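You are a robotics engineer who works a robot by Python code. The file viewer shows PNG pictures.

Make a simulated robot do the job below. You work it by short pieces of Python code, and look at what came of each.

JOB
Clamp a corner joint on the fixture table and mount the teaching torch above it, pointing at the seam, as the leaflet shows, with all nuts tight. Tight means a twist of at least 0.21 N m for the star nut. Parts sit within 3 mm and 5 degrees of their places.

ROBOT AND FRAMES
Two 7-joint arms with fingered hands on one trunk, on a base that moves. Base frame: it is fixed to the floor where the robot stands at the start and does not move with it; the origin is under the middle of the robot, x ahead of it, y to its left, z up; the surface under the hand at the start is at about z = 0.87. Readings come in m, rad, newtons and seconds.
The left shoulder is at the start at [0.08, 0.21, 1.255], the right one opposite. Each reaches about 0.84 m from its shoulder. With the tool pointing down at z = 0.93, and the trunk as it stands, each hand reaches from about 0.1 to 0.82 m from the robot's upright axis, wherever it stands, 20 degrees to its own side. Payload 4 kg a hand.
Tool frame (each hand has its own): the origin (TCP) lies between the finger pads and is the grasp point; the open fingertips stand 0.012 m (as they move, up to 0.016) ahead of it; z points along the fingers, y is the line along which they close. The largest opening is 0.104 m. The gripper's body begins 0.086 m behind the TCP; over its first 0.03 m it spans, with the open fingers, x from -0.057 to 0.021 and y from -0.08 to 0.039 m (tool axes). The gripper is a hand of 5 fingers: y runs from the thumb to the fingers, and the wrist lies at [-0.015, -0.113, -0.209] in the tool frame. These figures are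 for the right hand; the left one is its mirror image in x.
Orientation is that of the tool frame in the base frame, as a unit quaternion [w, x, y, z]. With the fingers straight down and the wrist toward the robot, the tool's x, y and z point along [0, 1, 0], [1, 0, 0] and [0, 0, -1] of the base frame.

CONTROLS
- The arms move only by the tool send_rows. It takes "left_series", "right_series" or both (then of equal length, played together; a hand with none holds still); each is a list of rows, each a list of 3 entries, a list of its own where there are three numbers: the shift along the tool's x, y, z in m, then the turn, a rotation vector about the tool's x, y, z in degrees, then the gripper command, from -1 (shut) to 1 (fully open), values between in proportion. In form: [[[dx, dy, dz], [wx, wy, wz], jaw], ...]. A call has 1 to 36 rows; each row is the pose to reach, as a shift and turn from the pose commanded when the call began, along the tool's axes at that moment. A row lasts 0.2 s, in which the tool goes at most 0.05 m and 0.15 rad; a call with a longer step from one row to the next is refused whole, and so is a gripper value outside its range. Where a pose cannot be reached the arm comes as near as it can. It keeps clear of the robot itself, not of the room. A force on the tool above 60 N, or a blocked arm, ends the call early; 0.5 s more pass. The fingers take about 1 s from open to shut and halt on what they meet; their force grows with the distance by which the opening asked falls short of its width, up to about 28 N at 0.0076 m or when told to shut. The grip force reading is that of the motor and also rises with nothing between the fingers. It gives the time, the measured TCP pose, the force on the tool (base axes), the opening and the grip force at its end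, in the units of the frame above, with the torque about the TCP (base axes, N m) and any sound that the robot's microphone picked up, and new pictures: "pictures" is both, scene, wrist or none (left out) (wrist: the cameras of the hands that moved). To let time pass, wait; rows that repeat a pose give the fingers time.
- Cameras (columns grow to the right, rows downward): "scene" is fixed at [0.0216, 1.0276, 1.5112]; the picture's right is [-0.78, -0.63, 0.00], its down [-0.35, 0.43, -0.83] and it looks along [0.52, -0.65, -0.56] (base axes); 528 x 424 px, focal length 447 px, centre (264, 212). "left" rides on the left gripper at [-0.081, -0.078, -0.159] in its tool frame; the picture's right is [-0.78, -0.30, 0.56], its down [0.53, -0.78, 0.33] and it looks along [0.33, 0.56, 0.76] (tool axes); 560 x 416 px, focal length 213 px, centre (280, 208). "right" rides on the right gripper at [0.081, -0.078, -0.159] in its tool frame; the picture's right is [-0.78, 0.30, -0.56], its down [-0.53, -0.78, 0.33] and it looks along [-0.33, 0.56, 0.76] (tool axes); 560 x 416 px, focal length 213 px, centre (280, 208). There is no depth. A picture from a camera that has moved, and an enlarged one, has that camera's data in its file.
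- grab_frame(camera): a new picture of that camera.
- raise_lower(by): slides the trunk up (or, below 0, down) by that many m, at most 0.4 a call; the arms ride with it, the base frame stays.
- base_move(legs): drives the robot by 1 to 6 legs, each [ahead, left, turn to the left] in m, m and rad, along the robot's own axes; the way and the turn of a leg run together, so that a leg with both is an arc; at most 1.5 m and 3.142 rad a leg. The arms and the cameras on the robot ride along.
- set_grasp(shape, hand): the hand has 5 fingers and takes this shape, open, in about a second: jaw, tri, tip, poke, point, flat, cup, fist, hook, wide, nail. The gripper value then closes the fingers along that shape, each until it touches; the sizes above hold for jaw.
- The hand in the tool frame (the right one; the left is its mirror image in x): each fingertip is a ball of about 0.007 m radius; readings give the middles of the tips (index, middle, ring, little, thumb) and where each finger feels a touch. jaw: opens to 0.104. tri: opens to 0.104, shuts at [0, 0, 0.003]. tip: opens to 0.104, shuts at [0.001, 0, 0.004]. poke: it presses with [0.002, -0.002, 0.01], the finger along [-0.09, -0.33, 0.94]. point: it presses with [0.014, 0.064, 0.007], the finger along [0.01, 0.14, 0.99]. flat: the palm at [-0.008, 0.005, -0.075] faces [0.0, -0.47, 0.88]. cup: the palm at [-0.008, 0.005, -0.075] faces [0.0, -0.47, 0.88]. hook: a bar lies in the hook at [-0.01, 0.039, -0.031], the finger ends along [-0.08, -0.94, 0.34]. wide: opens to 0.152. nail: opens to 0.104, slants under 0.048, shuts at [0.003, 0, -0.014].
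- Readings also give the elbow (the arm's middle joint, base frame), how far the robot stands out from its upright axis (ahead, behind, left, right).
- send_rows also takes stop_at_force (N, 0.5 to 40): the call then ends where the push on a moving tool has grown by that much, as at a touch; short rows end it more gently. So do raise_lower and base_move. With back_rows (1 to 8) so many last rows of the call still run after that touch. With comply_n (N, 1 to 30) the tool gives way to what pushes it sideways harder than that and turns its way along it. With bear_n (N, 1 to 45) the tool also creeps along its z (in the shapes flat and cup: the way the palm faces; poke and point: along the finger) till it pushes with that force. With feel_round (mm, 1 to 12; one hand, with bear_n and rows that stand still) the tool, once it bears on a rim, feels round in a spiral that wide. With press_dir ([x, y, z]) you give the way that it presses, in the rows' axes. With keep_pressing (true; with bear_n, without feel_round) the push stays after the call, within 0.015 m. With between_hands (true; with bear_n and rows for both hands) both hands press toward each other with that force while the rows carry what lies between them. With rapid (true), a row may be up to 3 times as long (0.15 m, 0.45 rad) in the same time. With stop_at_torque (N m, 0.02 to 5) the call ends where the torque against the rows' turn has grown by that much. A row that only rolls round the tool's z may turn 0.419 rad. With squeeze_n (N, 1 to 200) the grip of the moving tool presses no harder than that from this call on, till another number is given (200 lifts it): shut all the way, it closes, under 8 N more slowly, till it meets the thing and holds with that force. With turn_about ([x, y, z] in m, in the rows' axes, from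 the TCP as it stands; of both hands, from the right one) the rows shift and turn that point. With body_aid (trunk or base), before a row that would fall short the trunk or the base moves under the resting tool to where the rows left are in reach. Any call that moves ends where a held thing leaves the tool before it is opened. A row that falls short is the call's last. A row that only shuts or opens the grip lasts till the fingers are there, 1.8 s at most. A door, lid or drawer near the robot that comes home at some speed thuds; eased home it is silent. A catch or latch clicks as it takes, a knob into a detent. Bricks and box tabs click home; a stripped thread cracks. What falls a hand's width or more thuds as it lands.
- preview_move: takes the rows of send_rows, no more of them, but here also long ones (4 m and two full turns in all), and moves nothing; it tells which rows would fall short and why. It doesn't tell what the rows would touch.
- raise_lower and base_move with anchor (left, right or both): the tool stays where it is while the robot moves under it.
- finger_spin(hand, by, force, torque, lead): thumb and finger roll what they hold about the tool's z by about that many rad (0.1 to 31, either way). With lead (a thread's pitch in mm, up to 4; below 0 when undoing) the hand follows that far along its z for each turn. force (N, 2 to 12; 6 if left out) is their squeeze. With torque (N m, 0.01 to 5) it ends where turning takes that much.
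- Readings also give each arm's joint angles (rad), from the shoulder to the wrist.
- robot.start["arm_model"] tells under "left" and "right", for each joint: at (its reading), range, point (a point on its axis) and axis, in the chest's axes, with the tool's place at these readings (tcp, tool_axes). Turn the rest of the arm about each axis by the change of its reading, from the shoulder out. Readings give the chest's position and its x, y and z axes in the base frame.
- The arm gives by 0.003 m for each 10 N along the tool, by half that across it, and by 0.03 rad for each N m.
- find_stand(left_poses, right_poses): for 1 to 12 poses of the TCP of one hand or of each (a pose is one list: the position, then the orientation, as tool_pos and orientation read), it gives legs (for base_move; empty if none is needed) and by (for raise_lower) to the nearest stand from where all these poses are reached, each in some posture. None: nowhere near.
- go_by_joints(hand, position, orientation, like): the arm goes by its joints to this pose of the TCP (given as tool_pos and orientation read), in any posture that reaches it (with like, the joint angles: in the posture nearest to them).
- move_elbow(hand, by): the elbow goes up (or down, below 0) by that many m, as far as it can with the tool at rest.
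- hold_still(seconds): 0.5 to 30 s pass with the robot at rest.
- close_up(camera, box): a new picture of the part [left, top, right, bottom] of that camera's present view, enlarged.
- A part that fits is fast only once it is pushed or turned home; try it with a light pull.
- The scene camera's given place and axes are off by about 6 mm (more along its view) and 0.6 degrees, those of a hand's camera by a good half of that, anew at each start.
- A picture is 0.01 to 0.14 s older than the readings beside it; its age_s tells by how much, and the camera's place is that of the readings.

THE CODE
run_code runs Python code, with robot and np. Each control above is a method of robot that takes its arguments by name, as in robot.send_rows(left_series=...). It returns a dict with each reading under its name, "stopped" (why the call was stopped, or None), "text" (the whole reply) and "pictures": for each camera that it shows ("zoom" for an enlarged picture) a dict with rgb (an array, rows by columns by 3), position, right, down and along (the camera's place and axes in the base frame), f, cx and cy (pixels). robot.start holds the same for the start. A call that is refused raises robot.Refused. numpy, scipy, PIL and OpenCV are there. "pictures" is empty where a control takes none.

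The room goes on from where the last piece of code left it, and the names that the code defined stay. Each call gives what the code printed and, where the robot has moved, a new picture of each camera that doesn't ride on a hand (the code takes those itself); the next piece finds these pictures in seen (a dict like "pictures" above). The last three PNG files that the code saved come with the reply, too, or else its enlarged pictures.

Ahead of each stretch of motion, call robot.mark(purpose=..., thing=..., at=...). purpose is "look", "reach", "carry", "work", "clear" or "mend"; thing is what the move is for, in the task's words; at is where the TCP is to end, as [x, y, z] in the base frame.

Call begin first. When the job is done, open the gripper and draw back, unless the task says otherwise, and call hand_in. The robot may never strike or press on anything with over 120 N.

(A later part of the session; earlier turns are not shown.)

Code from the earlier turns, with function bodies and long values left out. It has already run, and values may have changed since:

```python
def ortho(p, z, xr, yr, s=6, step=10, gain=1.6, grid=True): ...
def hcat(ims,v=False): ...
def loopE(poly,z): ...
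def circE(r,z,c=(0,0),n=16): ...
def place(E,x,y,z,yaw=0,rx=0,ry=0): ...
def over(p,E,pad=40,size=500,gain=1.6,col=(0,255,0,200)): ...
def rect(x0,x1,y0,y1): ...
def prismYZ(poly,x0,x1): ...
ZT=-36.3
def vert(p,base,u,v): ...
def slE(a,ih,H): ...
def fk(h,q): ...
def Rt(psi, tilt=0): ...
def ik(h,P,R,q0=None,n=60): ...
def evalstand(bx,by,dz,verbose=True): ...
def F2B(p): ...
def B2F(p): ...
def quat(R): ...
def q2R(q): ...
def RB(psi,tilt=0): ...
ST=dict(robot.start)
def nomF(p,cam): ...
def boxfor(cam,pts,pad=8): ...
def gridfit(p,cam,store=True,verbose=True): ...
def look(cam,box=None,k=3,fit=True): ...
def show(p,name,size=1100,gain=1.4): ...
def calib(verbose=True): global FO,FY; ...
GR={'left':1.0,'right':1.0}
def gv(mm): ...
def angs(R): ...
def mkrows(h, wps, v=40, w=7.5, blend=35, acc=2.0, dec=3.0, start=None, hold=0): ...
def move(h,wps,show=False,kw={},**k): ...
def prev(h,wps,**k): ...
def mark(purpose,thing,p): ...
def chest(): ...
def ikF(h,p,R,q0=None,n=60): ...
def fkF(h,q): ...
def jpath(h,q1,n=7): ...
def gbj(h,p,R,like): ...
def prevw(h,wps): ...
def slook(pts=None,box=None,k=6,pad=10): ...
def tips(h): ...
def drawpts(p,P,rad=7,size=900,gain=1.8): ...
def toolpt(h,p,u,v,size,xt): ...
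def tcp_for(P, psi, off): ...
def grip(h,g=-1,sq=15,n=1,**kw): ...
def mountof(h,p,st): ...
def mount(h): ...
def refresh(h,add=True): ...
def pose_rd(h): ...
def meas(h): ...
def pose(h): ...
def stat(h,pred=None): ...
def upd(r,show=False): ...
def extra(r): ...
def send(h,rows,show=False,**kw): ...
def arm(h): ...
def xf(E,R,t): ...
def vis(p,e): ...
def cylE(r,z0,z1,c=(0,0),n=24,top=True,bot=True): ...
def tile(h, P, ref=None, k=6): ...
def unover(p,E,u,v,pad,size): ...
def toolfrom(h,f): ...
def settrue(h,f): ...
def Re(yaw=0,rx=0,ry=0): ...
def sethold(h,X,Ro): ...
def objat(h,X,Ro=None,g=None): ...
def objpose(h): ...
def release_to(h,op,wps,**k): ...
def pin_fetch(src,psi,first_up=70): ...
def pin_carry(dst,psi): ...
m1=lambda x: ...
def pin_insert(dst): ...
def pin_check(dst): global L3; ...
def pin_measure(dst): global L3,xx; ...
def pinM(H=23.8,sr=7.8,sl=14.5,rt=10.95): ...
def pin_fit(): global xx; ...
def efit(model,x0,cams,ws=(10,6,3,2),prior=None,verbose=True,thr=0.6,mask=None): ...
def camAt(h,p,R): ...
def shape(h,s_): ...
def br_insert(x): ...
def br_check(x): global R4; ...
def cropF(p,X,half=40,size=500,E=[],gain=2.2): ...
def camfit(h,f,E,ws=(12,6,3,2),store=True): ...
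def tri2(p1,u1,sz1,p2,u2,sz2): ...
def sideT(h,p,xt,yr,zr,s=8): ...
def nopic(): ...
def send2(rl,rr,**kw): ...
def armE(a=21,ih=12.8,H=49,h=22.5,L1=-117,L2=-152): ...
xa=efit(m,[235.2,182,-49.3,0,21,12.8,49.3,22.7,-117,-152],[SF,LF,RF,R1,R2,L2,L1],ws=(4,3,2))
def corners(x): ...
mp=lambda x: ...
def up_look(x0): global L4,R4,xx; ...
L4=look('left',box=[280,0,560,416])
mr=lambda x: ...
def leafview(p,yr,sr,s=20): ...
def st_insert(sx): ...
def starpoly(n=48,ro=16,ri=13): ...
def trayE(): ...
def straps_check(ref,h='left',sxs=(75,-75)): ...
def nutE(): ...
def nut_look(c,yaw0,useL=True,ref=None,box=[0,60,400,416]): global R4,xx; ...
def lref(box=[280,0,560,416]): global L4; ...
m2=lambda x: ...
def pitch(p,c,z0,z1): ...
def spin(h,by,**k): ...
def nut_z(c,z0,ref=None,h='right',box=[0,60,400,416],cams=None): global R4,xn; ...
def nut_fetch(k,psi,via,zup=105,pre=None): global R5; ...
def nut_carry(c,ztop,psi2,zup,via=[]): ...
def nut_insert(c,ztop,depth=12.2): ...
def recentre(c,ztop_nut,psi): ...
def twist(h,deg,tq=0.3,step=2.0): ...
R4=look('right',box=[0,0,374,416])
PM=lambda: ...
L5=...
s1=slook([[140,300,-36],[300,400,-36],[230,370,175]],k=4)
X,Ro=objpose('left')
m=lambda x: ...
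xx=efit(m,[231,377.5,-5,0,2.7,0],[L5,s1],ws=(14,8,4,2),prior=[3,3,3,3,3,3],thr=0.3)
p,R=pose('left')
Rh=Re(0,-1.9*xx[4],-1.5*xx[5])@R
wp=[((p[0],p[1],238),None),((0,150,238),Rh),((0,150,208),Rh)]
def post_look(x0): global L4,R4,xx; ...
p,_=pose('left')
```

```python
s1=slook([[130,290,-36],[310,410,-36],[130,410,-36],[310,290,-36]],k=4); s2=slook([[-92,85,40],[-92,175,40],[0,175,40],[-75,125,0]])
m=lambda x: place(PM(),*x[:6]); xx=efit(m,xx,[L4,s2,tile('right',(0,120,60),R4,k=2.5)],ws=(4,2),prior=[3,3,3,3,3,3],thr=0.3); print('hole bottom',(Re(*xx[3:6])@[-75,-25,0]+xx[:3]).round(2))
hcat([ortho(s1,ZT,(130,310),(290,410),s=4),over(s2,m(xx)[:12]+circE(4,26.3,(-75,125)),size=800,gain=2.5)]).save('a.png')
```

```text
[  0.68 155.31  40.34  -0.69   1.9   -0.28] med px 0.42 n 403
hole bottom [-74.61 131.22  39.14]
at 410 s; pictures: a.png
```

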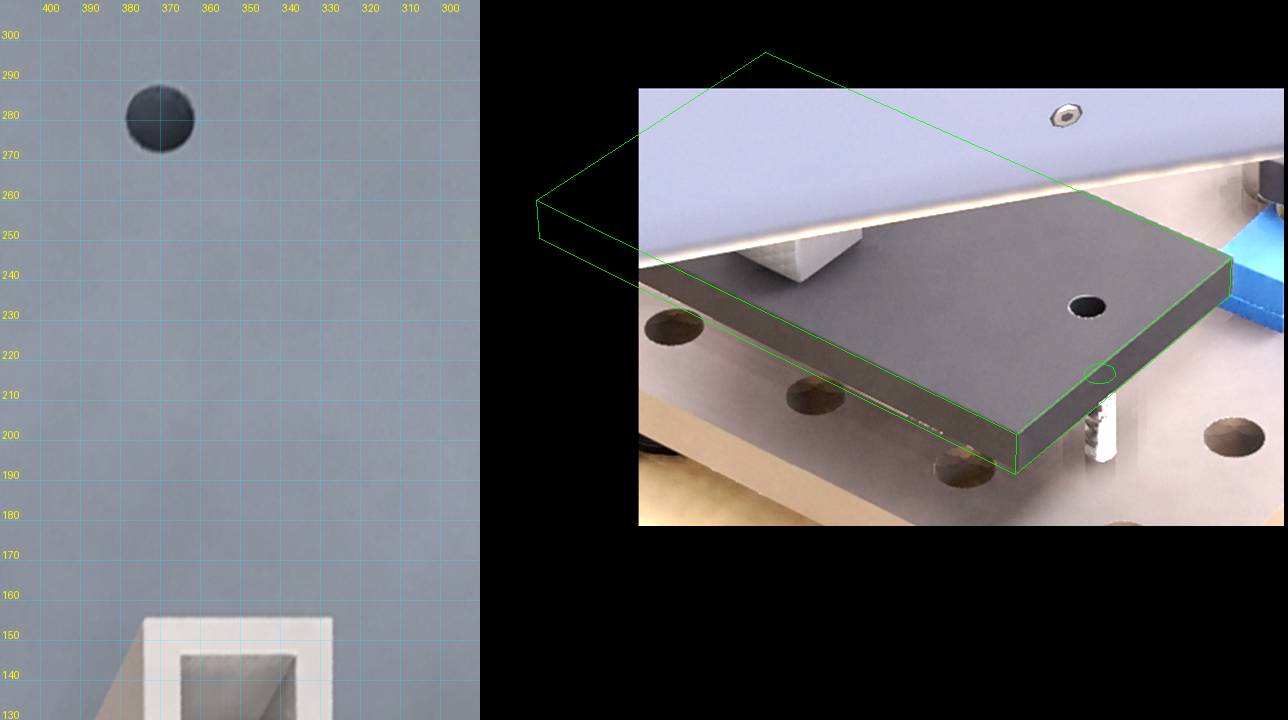

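```python
sethold('left',xx[:3],Re(*xx[3:6])); Rk=Re(0,xx[4],xx[5])
r=move('left',[objat('left',(0,149.9,30.5),Rk)],v=3,acc=2,dec=3,hold=2)
def post_look(x0):
    global L4,R4,xx
    L4=look('left',box=[186,0,560,416]); settrue('left',L4)
    m=lambda x: place(PM(),*x[:6]); s2=slook([[-92,85,x0[2]],[-92,175,x0[2]],[0,175,x0[2]],[-75,125,0]])
    xx=efit(m,x0,[L4,s2],ws=(10,6,4,2),prior=[3,3,3,3,3,3],thr=0.3); Ro=Re(*xx[3:6])
    print('hole bottom',(Ro@[-75,-25,0]+xx[:3]).round(2),'peg tip',(Ro@[50,0,-13.5]+xx[:3]).round(2))
    hcat([over(L4,m(xx)+circE(4,26.3,(-75,125)),size=600,gain=2.5),over(s2,m(xx)[:12]+m(xx)[-16:]+circE(4,26.3,(-75,125)),size=700,gain=2.5)]).save('a.png')
post_look([0,149.9,30.5,0,xx[4],xx[5]])
```

```text
in hand [ 18.43   3.14 167.29] axis [-0.109 -0.023 -0.994]
left F [ -1.  143.6 198.4] inn [-1.8 -1.3 -0.7] ypr [ 0.8 -1.  -4.3] f [-0.7 -0.  -7.7] tq [ 0.03 -0.09  0.  ] w 16.2 gf 28.1 t 411.8
gridfit left 13 res 0.04 dpos [0.24 1.12 0.53] drot [-0.9 -0.7  0.2]
true [ -1.2 144.1 198.7] shift [-0.2  0.6  0.3] [ 0.69 -0.98 -4.22]
[ -0.85 149.43  30.5   -0.26   1.83  -0.47] med px 0.35 n 406
hole bottom [-75.96 124.78  29.09] peg tip [ 49.26 149.64  17.41]
at 412 s; pictures: scene, a.png
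```

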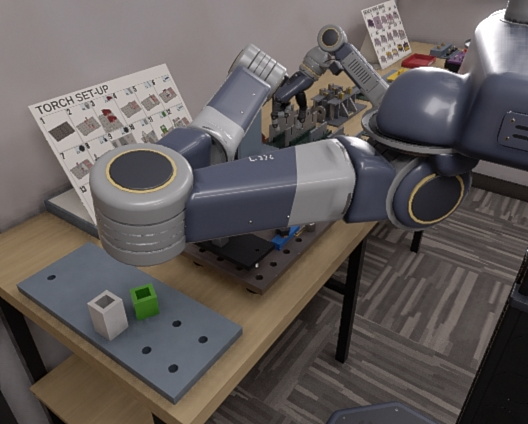

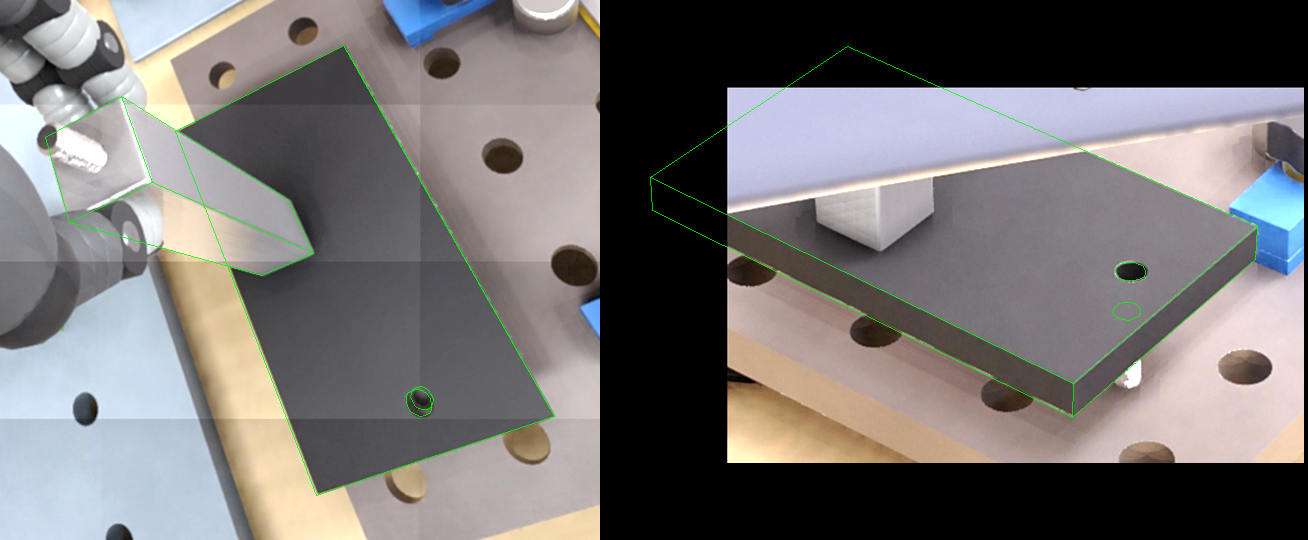

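```python
sethold('left',xx[:3],Re(*xx[3:6])); Rk=Re(0.1,xx[4],xx[5])
wp=[objat('left',(0.1,149.9,28.5),Rk),objat('left',(0,149.9,9),Rk),objat('left',(0,150,3),Re(0,0.6,-0.15)),objat('left',(0,150,-0.8),Re(0))]
mark('work','post base onto its stud and peg hole',wp[-1][0])
r=move('left',wp,v=2.2,w=1,blend=1,acc=1,dec=2,hold=2,kw=dict(stop_at_force=11)); arm('left')
post_look([0,150,max(0,objpose('left')[0][2]),0,0,0])
```

```text
in hand [ 17.64   3.26 167.32] axis [-0.105 -0.026 -0.994]
STOPPED stopped in row 13 (left hand): the force on the tool changed by as much as was asked; the commanded pose now lies on the row's line, as far along as the tool got
  | stopped in row 13 (left hand): the force on the tool changed by as much as was asked; the commanded pose now lies on the row's line, as far along as the tool got
left F [ -0.7 143.8 180.8]  ypr [ 1.  -1.  -4.3] f [-1.2 -0.2 -2.3] tq [ 0.05 -0.04 -0.01] w 16.0 gf 28.4 t 414.9
  q [0.867, 1.609, -1.41, 2.098, 1.105, -1.431, 1.292] elbow [-188.  464.  359.] touch [[-0.0084, 0.0119, 0.0044], [0.0087, 0.0115, 0.003], None, None, [-0.0003, -0.0133, 0.0032]]
gridfit left 14 res 0.07 dpos [-0.3   0.39 -0.21] drot [ 0.3 -0.3  0.8]
true [ -0.8 143.8 181.3] shift [-0.1  0.   0.5] [ 1.07 -1.01 -4.21]
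[  0.55 151.07  13.08   0.54   2.65  -1.21] med px 0.29 n 386
hole bottom [-74.17 125.38  10.34] peg tip [ 50.81 152.17   0.65]
at 415 s; pictures: scene, a.png
```

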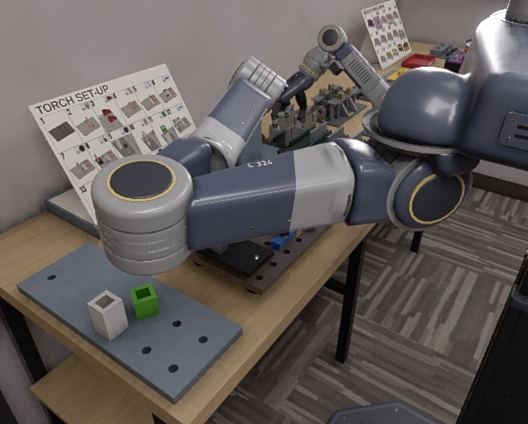

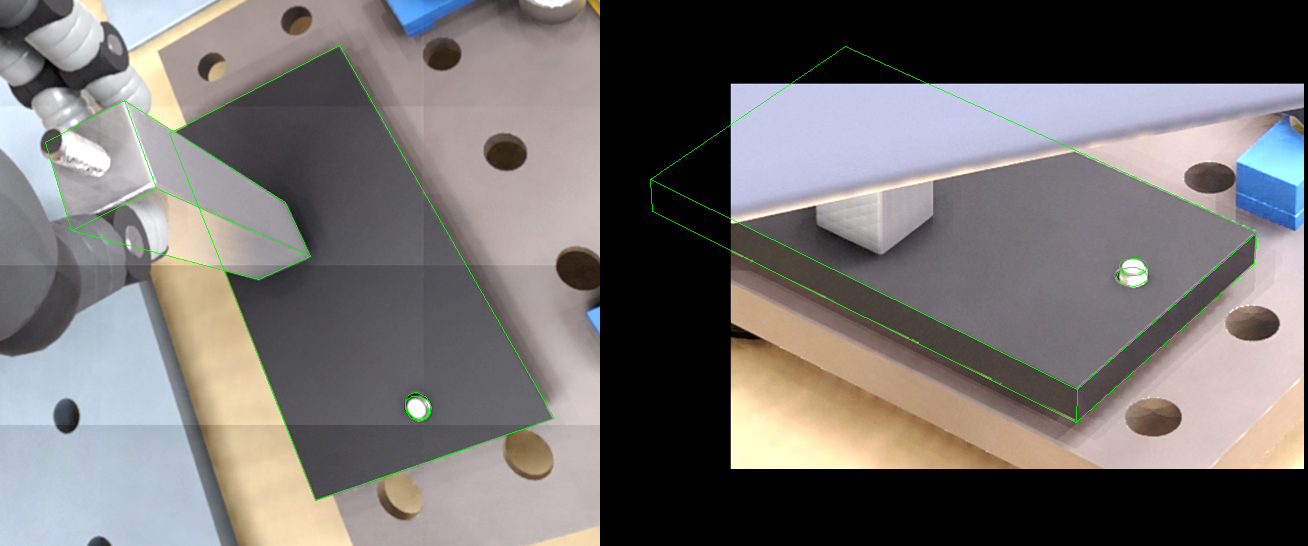

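```python
p,R=pose('left'); S=np.array([-75,125,p[2]]); Q=Re(-0.7)
r=move('left',[(p+[0,0,2.2],R),(S+Q@(p-S)+[0.2,0.3,2.4],Q@R)],v=1.5,w=1,blend=.3,acc=1,dec=1,hold=2)
post_look([0,150,15,0,2,-0.5])
```

```text
left F [ -0.5 143.1 182.4] inn [-0.2 -0.3 -2.7] ypr [ 0.5 -1.1 -4.4] f [ 0.2  0.1 -7.3] tq [ 0.04 -0.09  0.03] w 15.9 gf 27.6 t 416.2
gridfit left 12 res 0.06 dpos [-0.08  0.01  0.05] drot [-0.4 -1.7 -1.7]
true [ -0.3 142.9 181.5] shift [ 0.2 -0.2 -0.8] [ 0.6  -1.12 -4.65]
[  0.67 150.91  13.25   0.31   3.03  -1.16] med px 0.31 n 377
hole bottom [-74.16 125.54  10.41] peg tip [ 50.92 151.89   0.78]
at 416 s; pictures: scene, a.png
```

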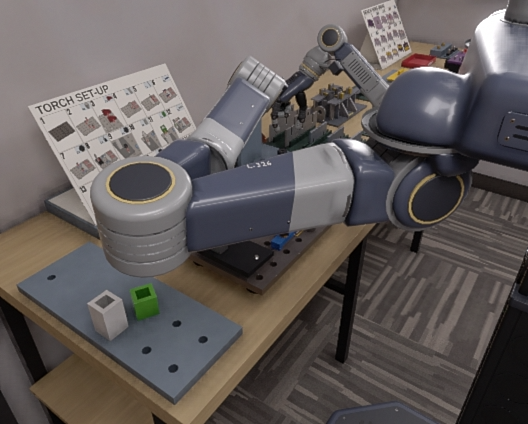

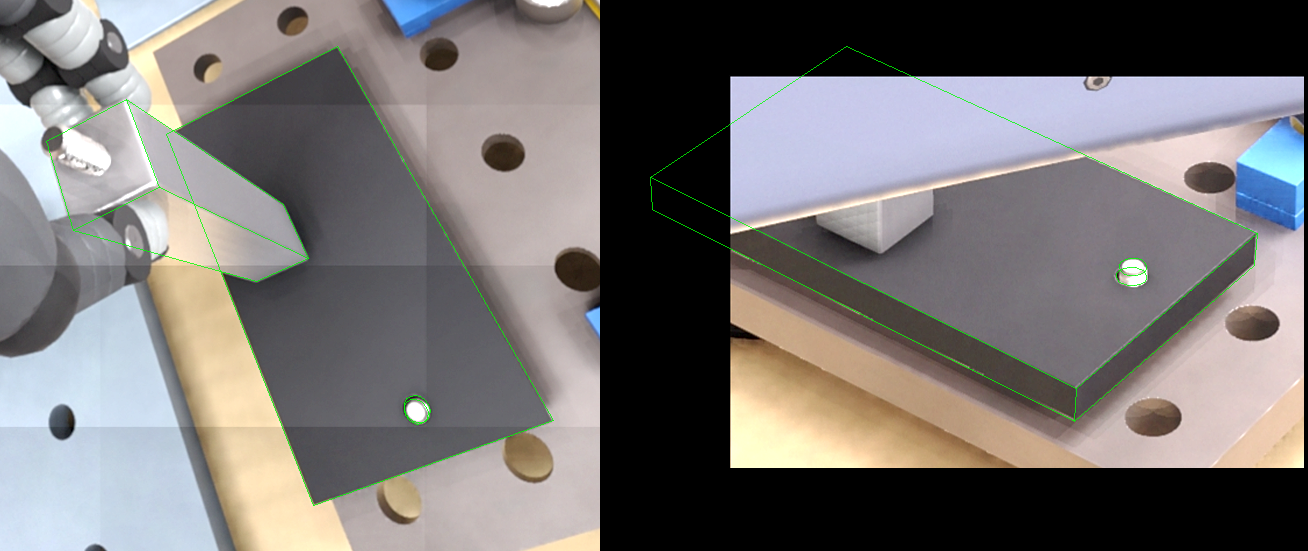

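```python
p,R=pose('left'); Q=Re(-0.5,-2.0,0.5)
r=move('left',[(p+[0,0,1.8],R),(p+[-0.5,-0.7,2.2],Q@R)],v=1.5,w=1,blend=.3,acc=1,dec=1,hold=2)
post_look([0,150,15,0,2.5,-1])
```

```text
left F [ -0.4 141.9 183.8] inn [ 0.9 -0.7  0.1] ypr [ 0.  -1.7 -6.7] f [ 0.   0.2 -7.5] tq [ 0.1  -0.1  -0.04] w 15.5 gf 28.0 t 418.1
gridfit left 14 res 0.07 dpos [0.02 0.72 0.21] drot [ 0.9 -0.3  0.5]
true [  0.  142.6 184.3] shift [0.4 0.7 0.5] [ 0.02 -1.87 -6.68]
[ -0.49 149.71  15.38   0.14   2.33  -0.28] med px 0.37 n 330
hole bottom [-75.42 124.55  14.  ] peg tip [ 49.57 150.39   2.13]
at 418 s; pictures: scene, a.png
```

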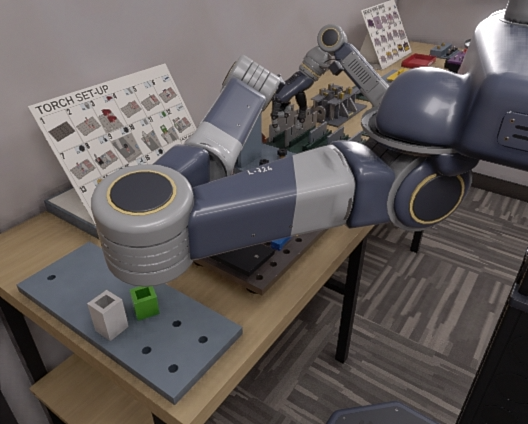

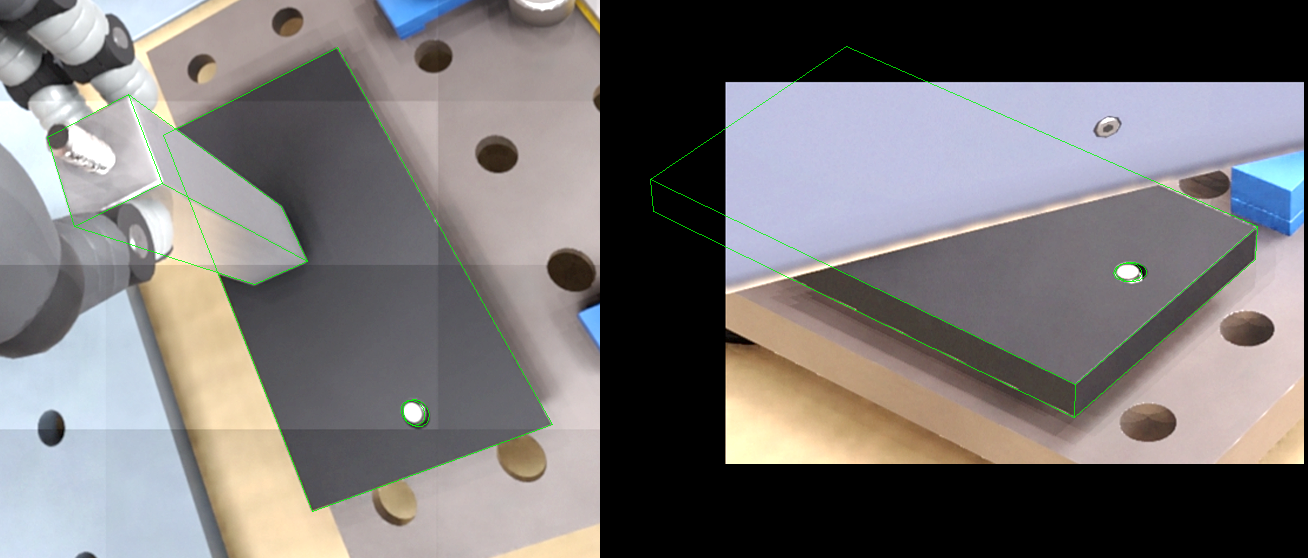

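```python
sethold('left',xx[:3],Re(*xx[3:6])); Rk=Re(-0.05,xx[4],xx[5])
wp=[objat('left',(-0.2,149.55,14),Rk),objat('left',(-0.2,149.6,9),Rk),objat('left',(0,150,4),Re(0,0.6,-0.1)),objat('left',(0,150,-1.2),Re(0))]
r=move('left',wp,v=1.6,w=1,blend=.5,acc=1,dec=2,hold=2,kw=dict(stop_at_force=11)); arm('left')
post_look([0,150,max(0,objpose('left')[0][2]),0,0,0])
```

```text
in hand [ 26.76   5.   166.89] axis [-0.157 -0.037 -0.987]
STOPPED stopped in row 6 (left hand): the force on the tool changed by as much as was asked; the commanded pose now lies on the row's line, as far along as the tool got
  | stopped in row 6 (left hand): the force on the tool changed by as much as was asked; the commanded pose now lies on the row's line, as far along as the tool got
left F [ -0.9 141.  182.1]  ypr [-0.3 -1.9 -6.8] f [-0.6  0.  -4.8] tq [ 0.08 -0.11  0.01] w 15.0 gf 28.4 t 419.9
  q [0.897, 1.576, -1.386, 2.089, 1.133, -1.401, 1.241] elbow [-200.  467.  345.] touch [[-0.0092, 0.0122, 0.0049], [0.009, 0.0121, 0.0041], None, None, [0.0003, -0.0135, 0.0031]]
gridfit left 13 res 0.04 dpos [-0.42  1.48 -0.46] drot [ 2.1  1.3 -0.4]
true [ -0.8 142.5 182.2] shift [0.1 1.5 0. ] [-0.33 -1.9  -6.78]
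[  0.29 147.37  13.6   -1.56   1.7   -0.83] med px 0.23 n 338
hole bottom [-75.34 124.42  11.77] peg tip [ 50.48 146.4    0.83]
at 420 s; pictures: scene, a.png
```

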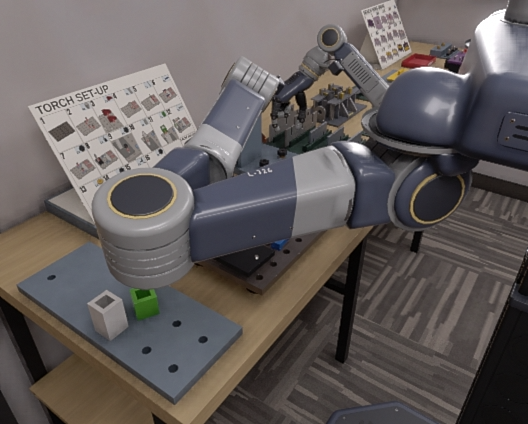

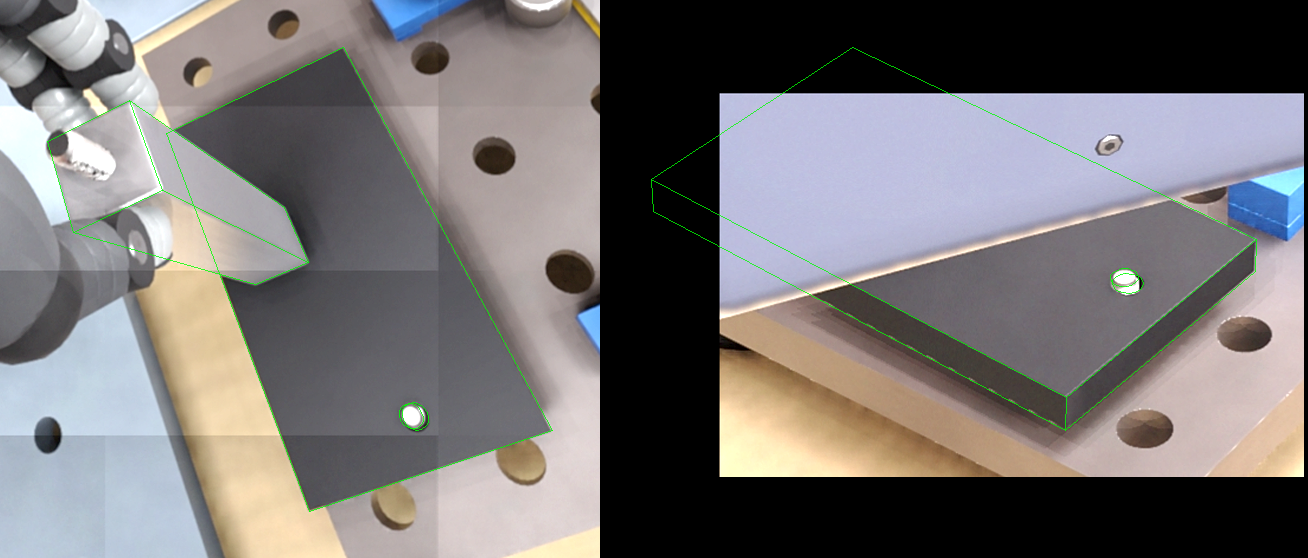

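```python
p,R=pose('left'); S=np.array([-75,125,p[2]]); Q=Re(2.2)
r=move('left',[(S+Q@(p-S)+[0.3,0,-0.4],Q@R)],v=0.5,w=0.4,acc=1,dec=1,hold=2); arm('left')
post_look([0,149.5,13,-0.3,1.5,-0.7])
```

```text
left F [ -0.9 145.  181.7] inn [ 0.7 -0.7 -0.2] ypr [ 1.7 -1.8 -6.7] f [-0.2  0.1 -4.9] tq [ 0.08 -0.07 -0.05] w 15.0 gf 27.9 t 421.7
  q [0.895, 1.58, -1.388, 2.096, 1.119, -1.419, 1.278] elbow [-196.  466.  348.] touch [[-0.0099, 0.0118, 0.0036], [0.0092, 0.0115, 0.0035], None, None, [0.0005, -0.0131, 0.0026]]
gridfit left 15 res 0.08 dpos [-0.51  0.07 -0.44] drot [1.1 0.8 1.6]
true [ -1.2 144.8 182. ] shift [-0.3 -0.2  0.3] [ 1.53 -1.72 -6.66]
[  0.22 147.57  13.37  -1.33   1.19  -1.19] med px 0.27 n 330
hole bottom [-75.31 124.33  11.29] peg tip [ 50.49 146.69   0.92]
at 422 s; pictures: scene, a.png
```

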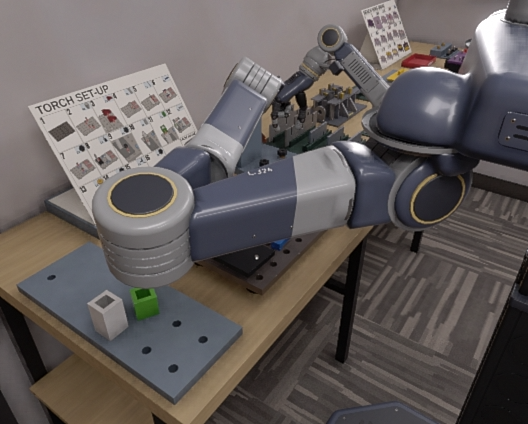

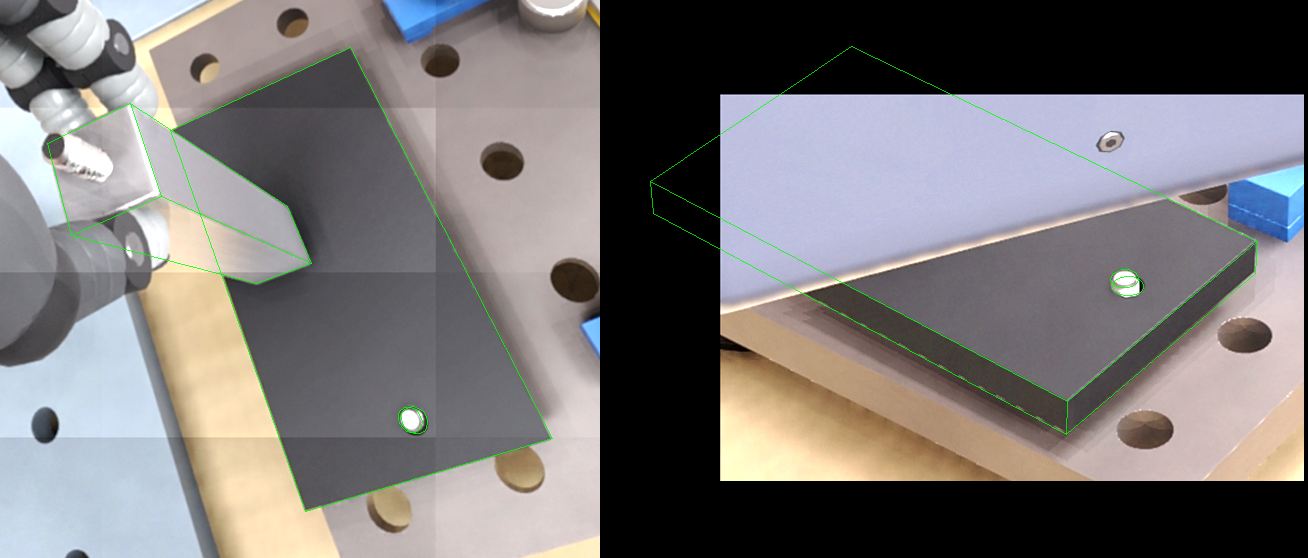

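```python
p,R=pose('left'); S=np.array([-75,125,p[2]]); Q=Re(-0.6)
r=move('left',[(S+Q@(p-S)+[0.3,0,2.0],Q@R)],v=0.7,w=0.4,acc=1,dec=1,hold=2)
post_look([0,149.5,14.5,-0.3,1.7,-0.7])
```

```text
left F [ -0.5 144.5 183. ] inn [ 0.4  1.  -2.2] ypr [ 1.2 -1.8 -6.7] f [ 0.3  0.3 -7.8] tq [ 0.11 -0.06 -0.02] w 14.9 gf 28.1 t 423.2
gridfit left 13 res 0.08 dpos [-0.52  0.29  0.11] drot [ 1.1 -0.1  0.2]
true [ -0.5 144.9 182.3] shift [-0.   0.4 -0.6] [ 1.57 -1.78 -6.61]
[ -0.83 150.81  13.49   0.94   2.38  -0.54] med px 0.35 n 352
hole bottom [-75.4  124.6   11.75] peg tip [ 49.28 152.2    0.47]
at 423 s; pictures: scene, a.png
```

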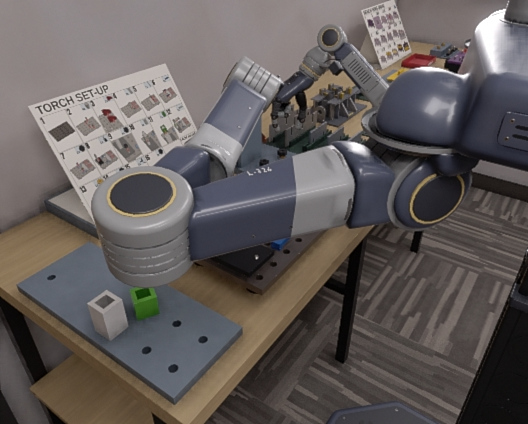

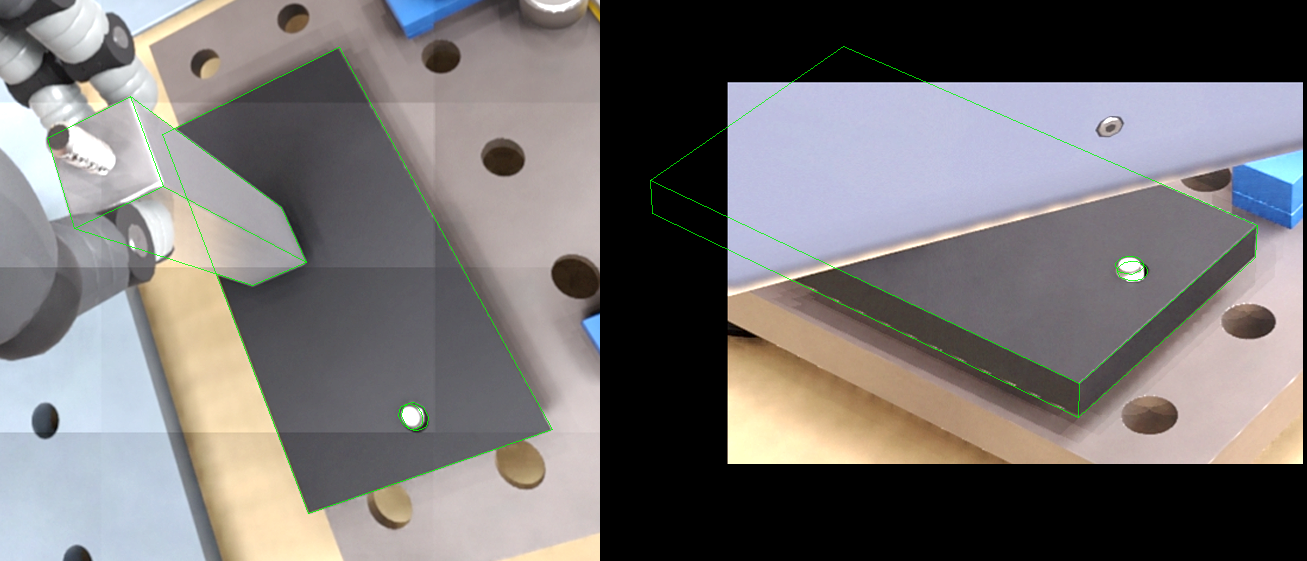

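```python
p,R=pose('left'); S=np.array([-75,125,p[2]]); Q=Re(-0.8)
r=move('left',[(S+Q@(p-S)+[0.7,0,-0.2],Q@R)],v=0.3,w=0.2,acc=1,dec=1,hold=2)
post_look([0,150,13.5,0,2.2,-0.5])
```

```text
left F [  0.  144.  182.1] inn [-0.9  0.3 -0.1] ypr [ 0.6 -1.8 -6.9] f [ 0.2  0.6 -7.4] tq [ 0.1  -0.08 -0.04] w 15.5 gf 28.4 t 424.9
gridfit left 14 res 0.05 dpos [ 0.85  0.37 -0.36] drot [ 0.6 -0.8  0.3]
true [  0.5 144.  182.7] shift [0.5 0.  0.6] [ 0.44 -1.84 -7.04]
[ -1.41 153.86  14.05   3.15   3.42  -0.12] med px 0.4 n 342
hole bottom [-74.92 124.83  12.4 ] peg tip [ 48.5  157.41   0.68]
at 425 s; pictures: scene, a.png
```

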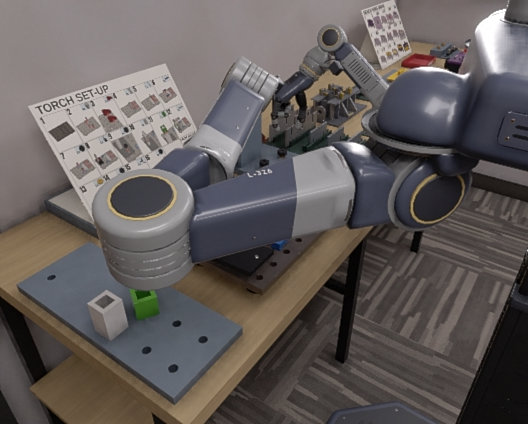

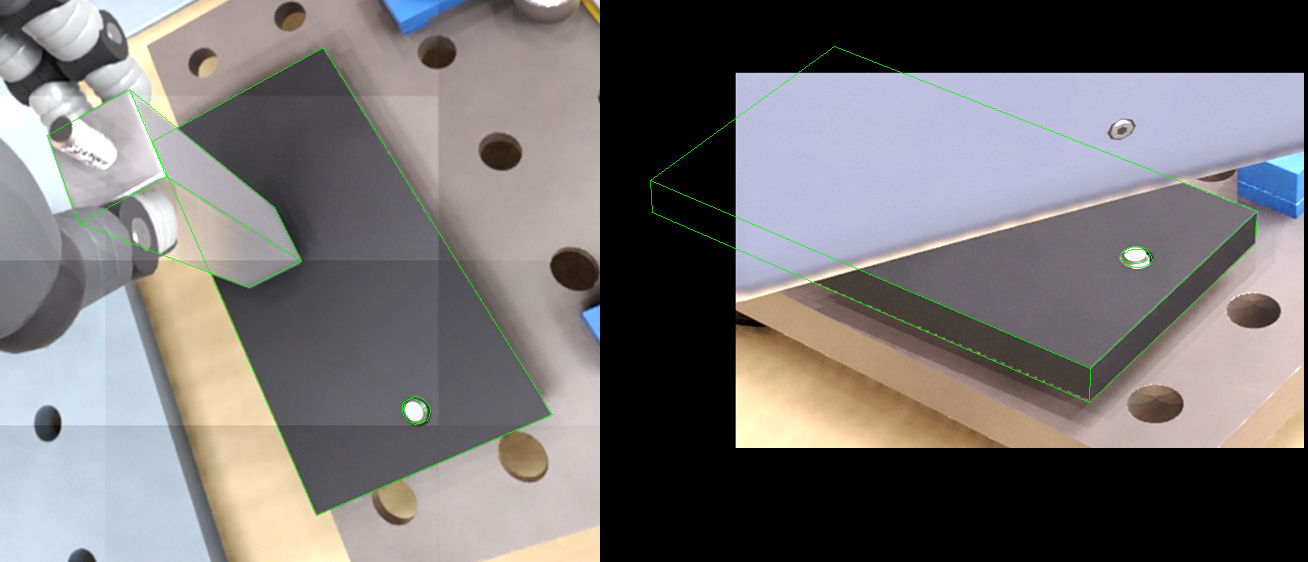

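```python
m=lambda x: place(PM(),*x[:6]); x=xx.copy()
for i in range(5):
    r=upd(robot.hold_still(seconds=0.5))
    a=tile('left',(-10,135,50),L4,k=2.4); x=efit(m,x,[a],ws=(12,6,3,2),prior=[3,3,.5,3,3,3],thr=0.3,verbose=False)
    print(r['t'],x.round(2),(Re(*x[3:6])@[50,0,-13.5]+x[:3]).round(1),r['left_force'],r['left_grip_width'],r['left_gripper_force'],r.get('left_touch'))
b=tile('left',(0,143,182),L4); s1=slook([[0,143,185]])
hcat([over(a,m(x),size=500,gain=2),show(b,None,700)]).save('a.png')
```

```text
425.4 [ -1.7  155.46  14.06   4.04   3.88   0.03] [ 48.1 159.9   0.6] [-0.4, -0.1, -6.9] 0.0158 27.9 [[-0.007, 0.0121, 0.0045], [0.01, 0.0108, 0.0044], None, None, [-0.0007, -0.0133, 0.0023]]
425.9 [ -1.31 153.74  13.93   3.06   3.16  -0.01] [ 48.6 157.2   0.5] [-0.4, -0.4, -6.8] 0.0158 27.8 [[-0.0071, 0.012, 0.0034], [0.0109, 0.0113, 0.0047], None, None, [-0.0003, -0.0129, 0.0032]]
426.4 [ -1.3  153.79  13.89   3.     3.16  -0.  ] [ 48.6 157.1   0.4] [0.3, -0.4, -8.1] 0.0158 28.2 [[-0.0072, 0.012, 0.0047], [0.0117, 0.0109, 0.0036], None, None, [0.0004, -0.0127, 0.0032]]
426.9 [ -0.88 152.69  13.76   2.11   2.64  -0.08] [ 49.1 155.1   0.3] [-0.4, 0.3, -7.7] 0.0159 28.2 [[-0.0068, 0.0123, 0.0037], [0.0116, 0.0117, 0.0034], None, None, [0.0014, -0.0126, 0.0035]]
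427.5 [ -0.19 151.4   13.57   0.45   2.25  -0.24] [ 49.9 152.3   0.3] [-0.4, 0.1, -7.2] 0.0149 27.5 [[-0.0092, 0.0117, 0.0038], [0.0106, 0.0119, 0.0041], None, None, [0.0012, -0.0136, 0.0029]]
at 427 s; pictures: scene, a.png
```

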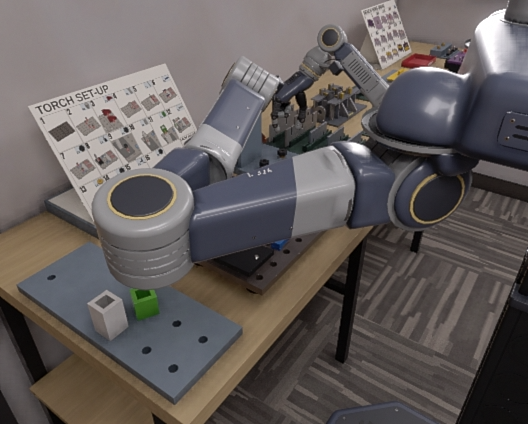

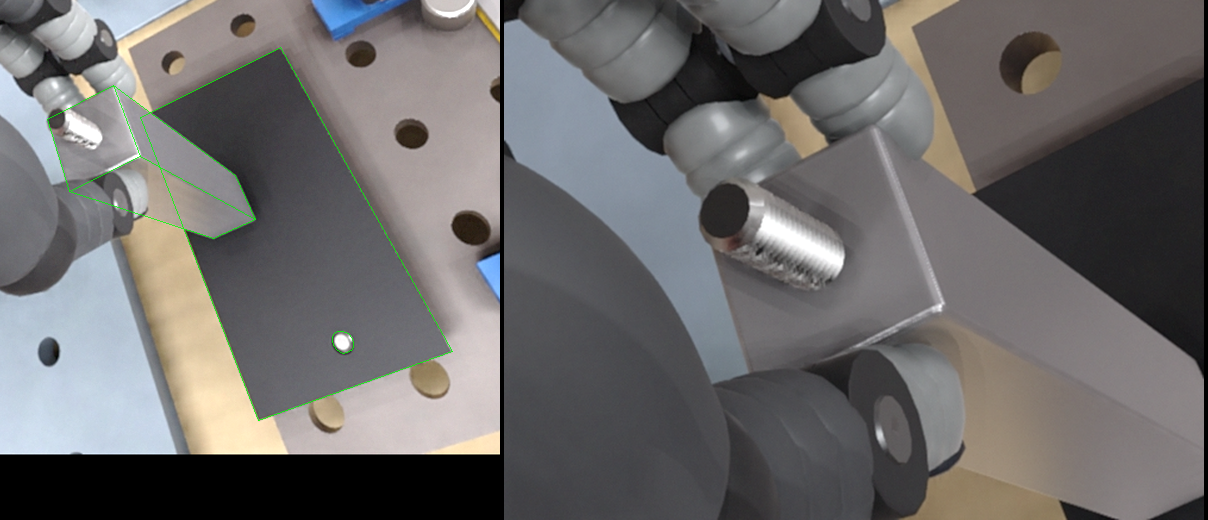

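```python
def downT(h): return [float(a) for a in pose(h)[1].T@[0,0,-1.]]
stat('left'); p,R=pose('left')
rows=[[[0,0,0],[float(a) for a in R.T@np.array([0,0,-3.5*(i+1)/16])],-1.0] for i in range(16)]
r=send('left',rows,bear_n=1.3,press_dir=downT('left')); arm('left')
post_look([0,150,pose('left')[0][2]-169,0,2.2,-0.5])
```

```text
left F [  0.2 142.4 182.9]  ypr [ 0.4 -1.8 -7. ] f [ 0.7  0.  -7.2] tq [ 0.02 -0.08  0.05] w 14.9 gf 27.5 t 427.5
left F [  0.1 143.6 182.8]  ypr [-2.9 -1.9 -7. ] f [ 0.9 -0.4 -6.4] tq [ 0.01 -0.13  0.02] w 14.8 gf 27.9 t 430.9
  q [0.916, 1.56, -1.374, 2.082, 1.15, -1.379, 1.171] elbow [-205.  470.  343.] touch [[-0.0084, 0.0121, 0.0046], [0.0088, 0.0125, 0.0043], None, None, [-0.0001, -0.0131, 0.0039]]
gridfit left 16 res 0.06 dpos [ 0.25 -0.67  0.14] drot [-0.4  1.   0.3]
true [  0.3 143.6 183.2] shift [ 0.2 -0.1  0.4] [-2.87 -1.95 -7.05]
[  0.38 147.98  13.68  -1.91   1.68  -0.56] med px 0.3 n 309
hole bottom [-75.4  125.51  12.21] peg tip [ 50.5  146.7    0.67]
at 431 s; pictures: scene, a.png
```

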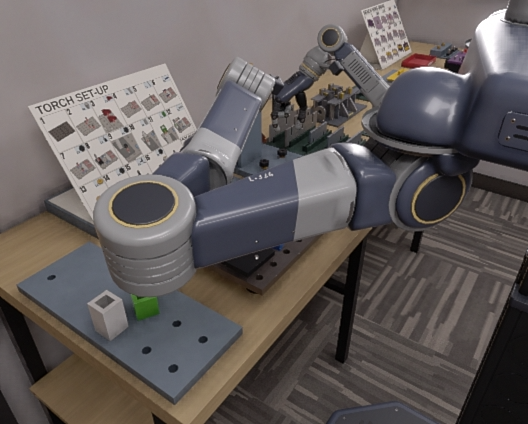

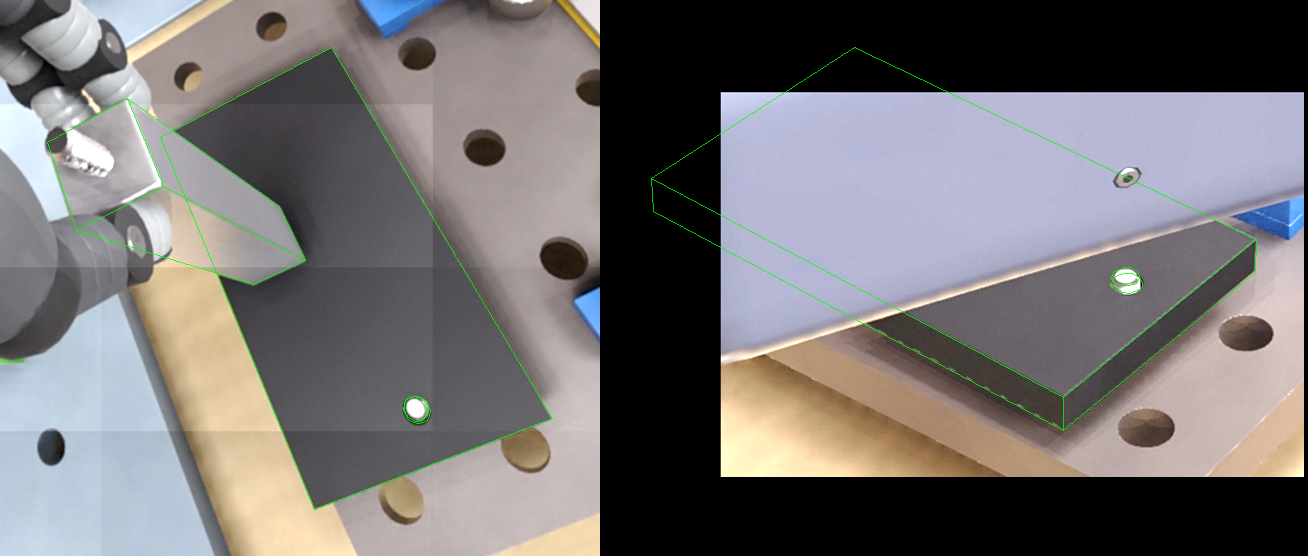

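```python
p,R=pose('left'); n=32
rows=[[[float(a)/1000 for a in R.T@np.array([0,2.5*(i+1)/n,0])],[float(a) for a in R.T@np.array([0,0,7.5*(i+1)/n])],-1.0] for i in range(n)]
r=send('left',rows,bear_n=1.0,press_dir=downT('left')); arm('left')
post_look([0,150,pose('left')[0][2]-169,0,1.7,-0.5])
```

```text
left F [  0.7 145.2 174.4]  ypr [ 4.  -1.6 -7.1] f [ 0.   0.4 -7.6] tq [-0.01 -0.06 -0.08] w 14.2 gf 27.8 t 437.5
  q [0.887, 1.555, -1.405, 2.101, 1.073, -1.438, 1.33] elbow [-197.  466.  342.] touch [[-0.0081, 0.0106, 0.0053], [0.0084, 0.0123, 0.0037], None, None, [0.0007, -0.0132, 0.0027]]
gridfit left 13 res 0.08 dpos [-0.2  -0.47  0.16] drot [ 0.5 -1.7  1.8]
true [  0.5 145.6 175.5] shift [-0.2  0.5  1.1] [ 4.03 -1.47 -7.01]
[ -0.16 150.     5.86   0.42   1.36  -0.38] med px 0.38 n 380
hole bottom [-74.97 124.46   4.77] peg tip [ 49.93 150.69  -7.3 ]
at 438 s; pictures: scene, a.png
```

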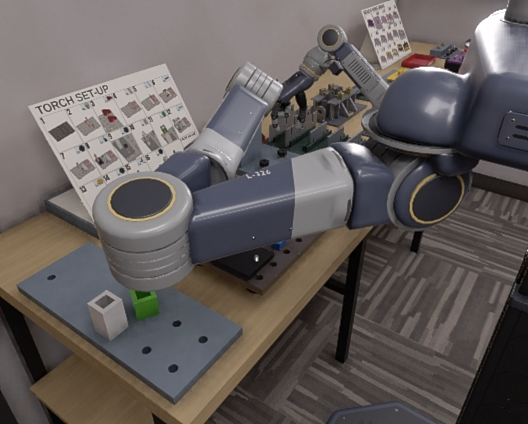

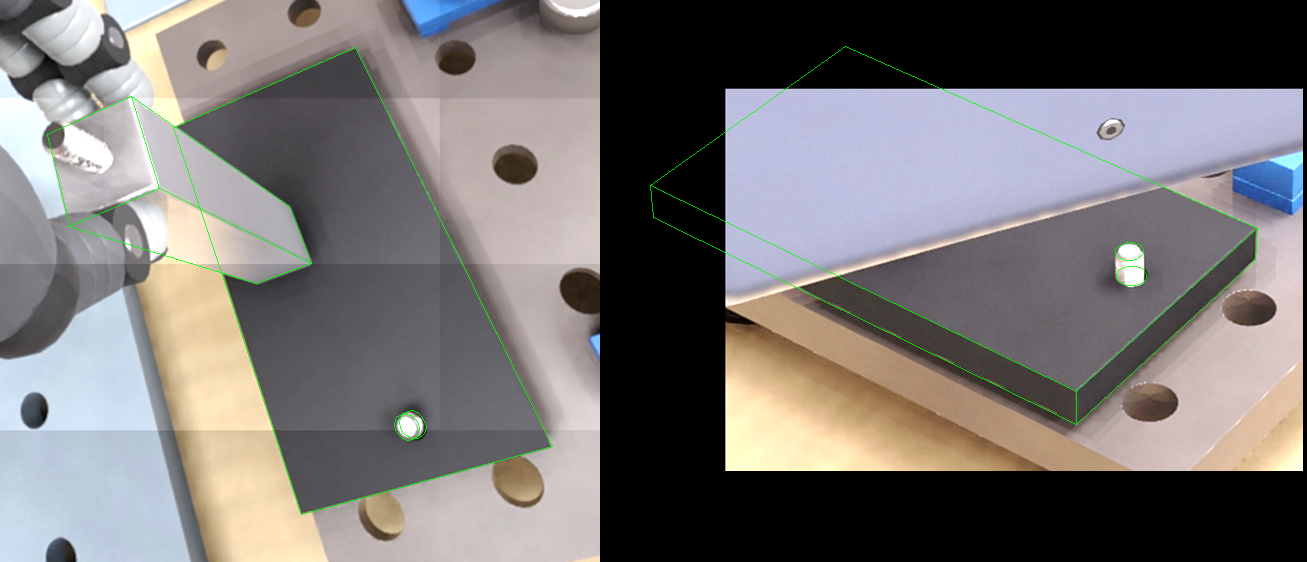

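```python
p,R=pose('left')
r=move('left',[(p+[1.1,4.0,-7.8],Re(-3.0,-1.0,0.3)@R)],v=1.6,w=1,acc=1,dec=2,hold=2,kw=dict(stop_at_force=12)); arm('left')
post_look([0,150,0,0,0,0])
```

```text
left F [  1.6 149.3 168.4] inn [-0.  -0.7  1.5] ypr [ 1.1 -2.  -7.9] f [-0.3 -0.2 -1.9] tq [-0.02 -0.08 -0.03] w 14.3 gf 27.5 t 439.7
  q [0.925, 1.525, -1.414, 2.091, 1.082, -1.389, 1.246] elbow [-205.  470.  329.] touch [[-0.0106, 0.0109, 0.0049], [0.0106, 0.0122, 0.0038], None, None, [0.0004, -0.0126, 0.0029]]
gridfit left 13 res 0.06 dpos [ 0.87  1.02 -0.11] drot [-1.8  1.   0.6]
true [  2.  149.9 169.4] shift [0.5 0.6 0.9] [ 1.36 -2.14 -7.84]
[  0.44 149.69  -0.5    0.37  -0.09   0.05] med px 0.36 n 311
hole bottom [-74.4  124.21  -0.4 ] peg tip [ 50.43 149.99 -14.04]
at 440 s; pictures: scene, a.png
```

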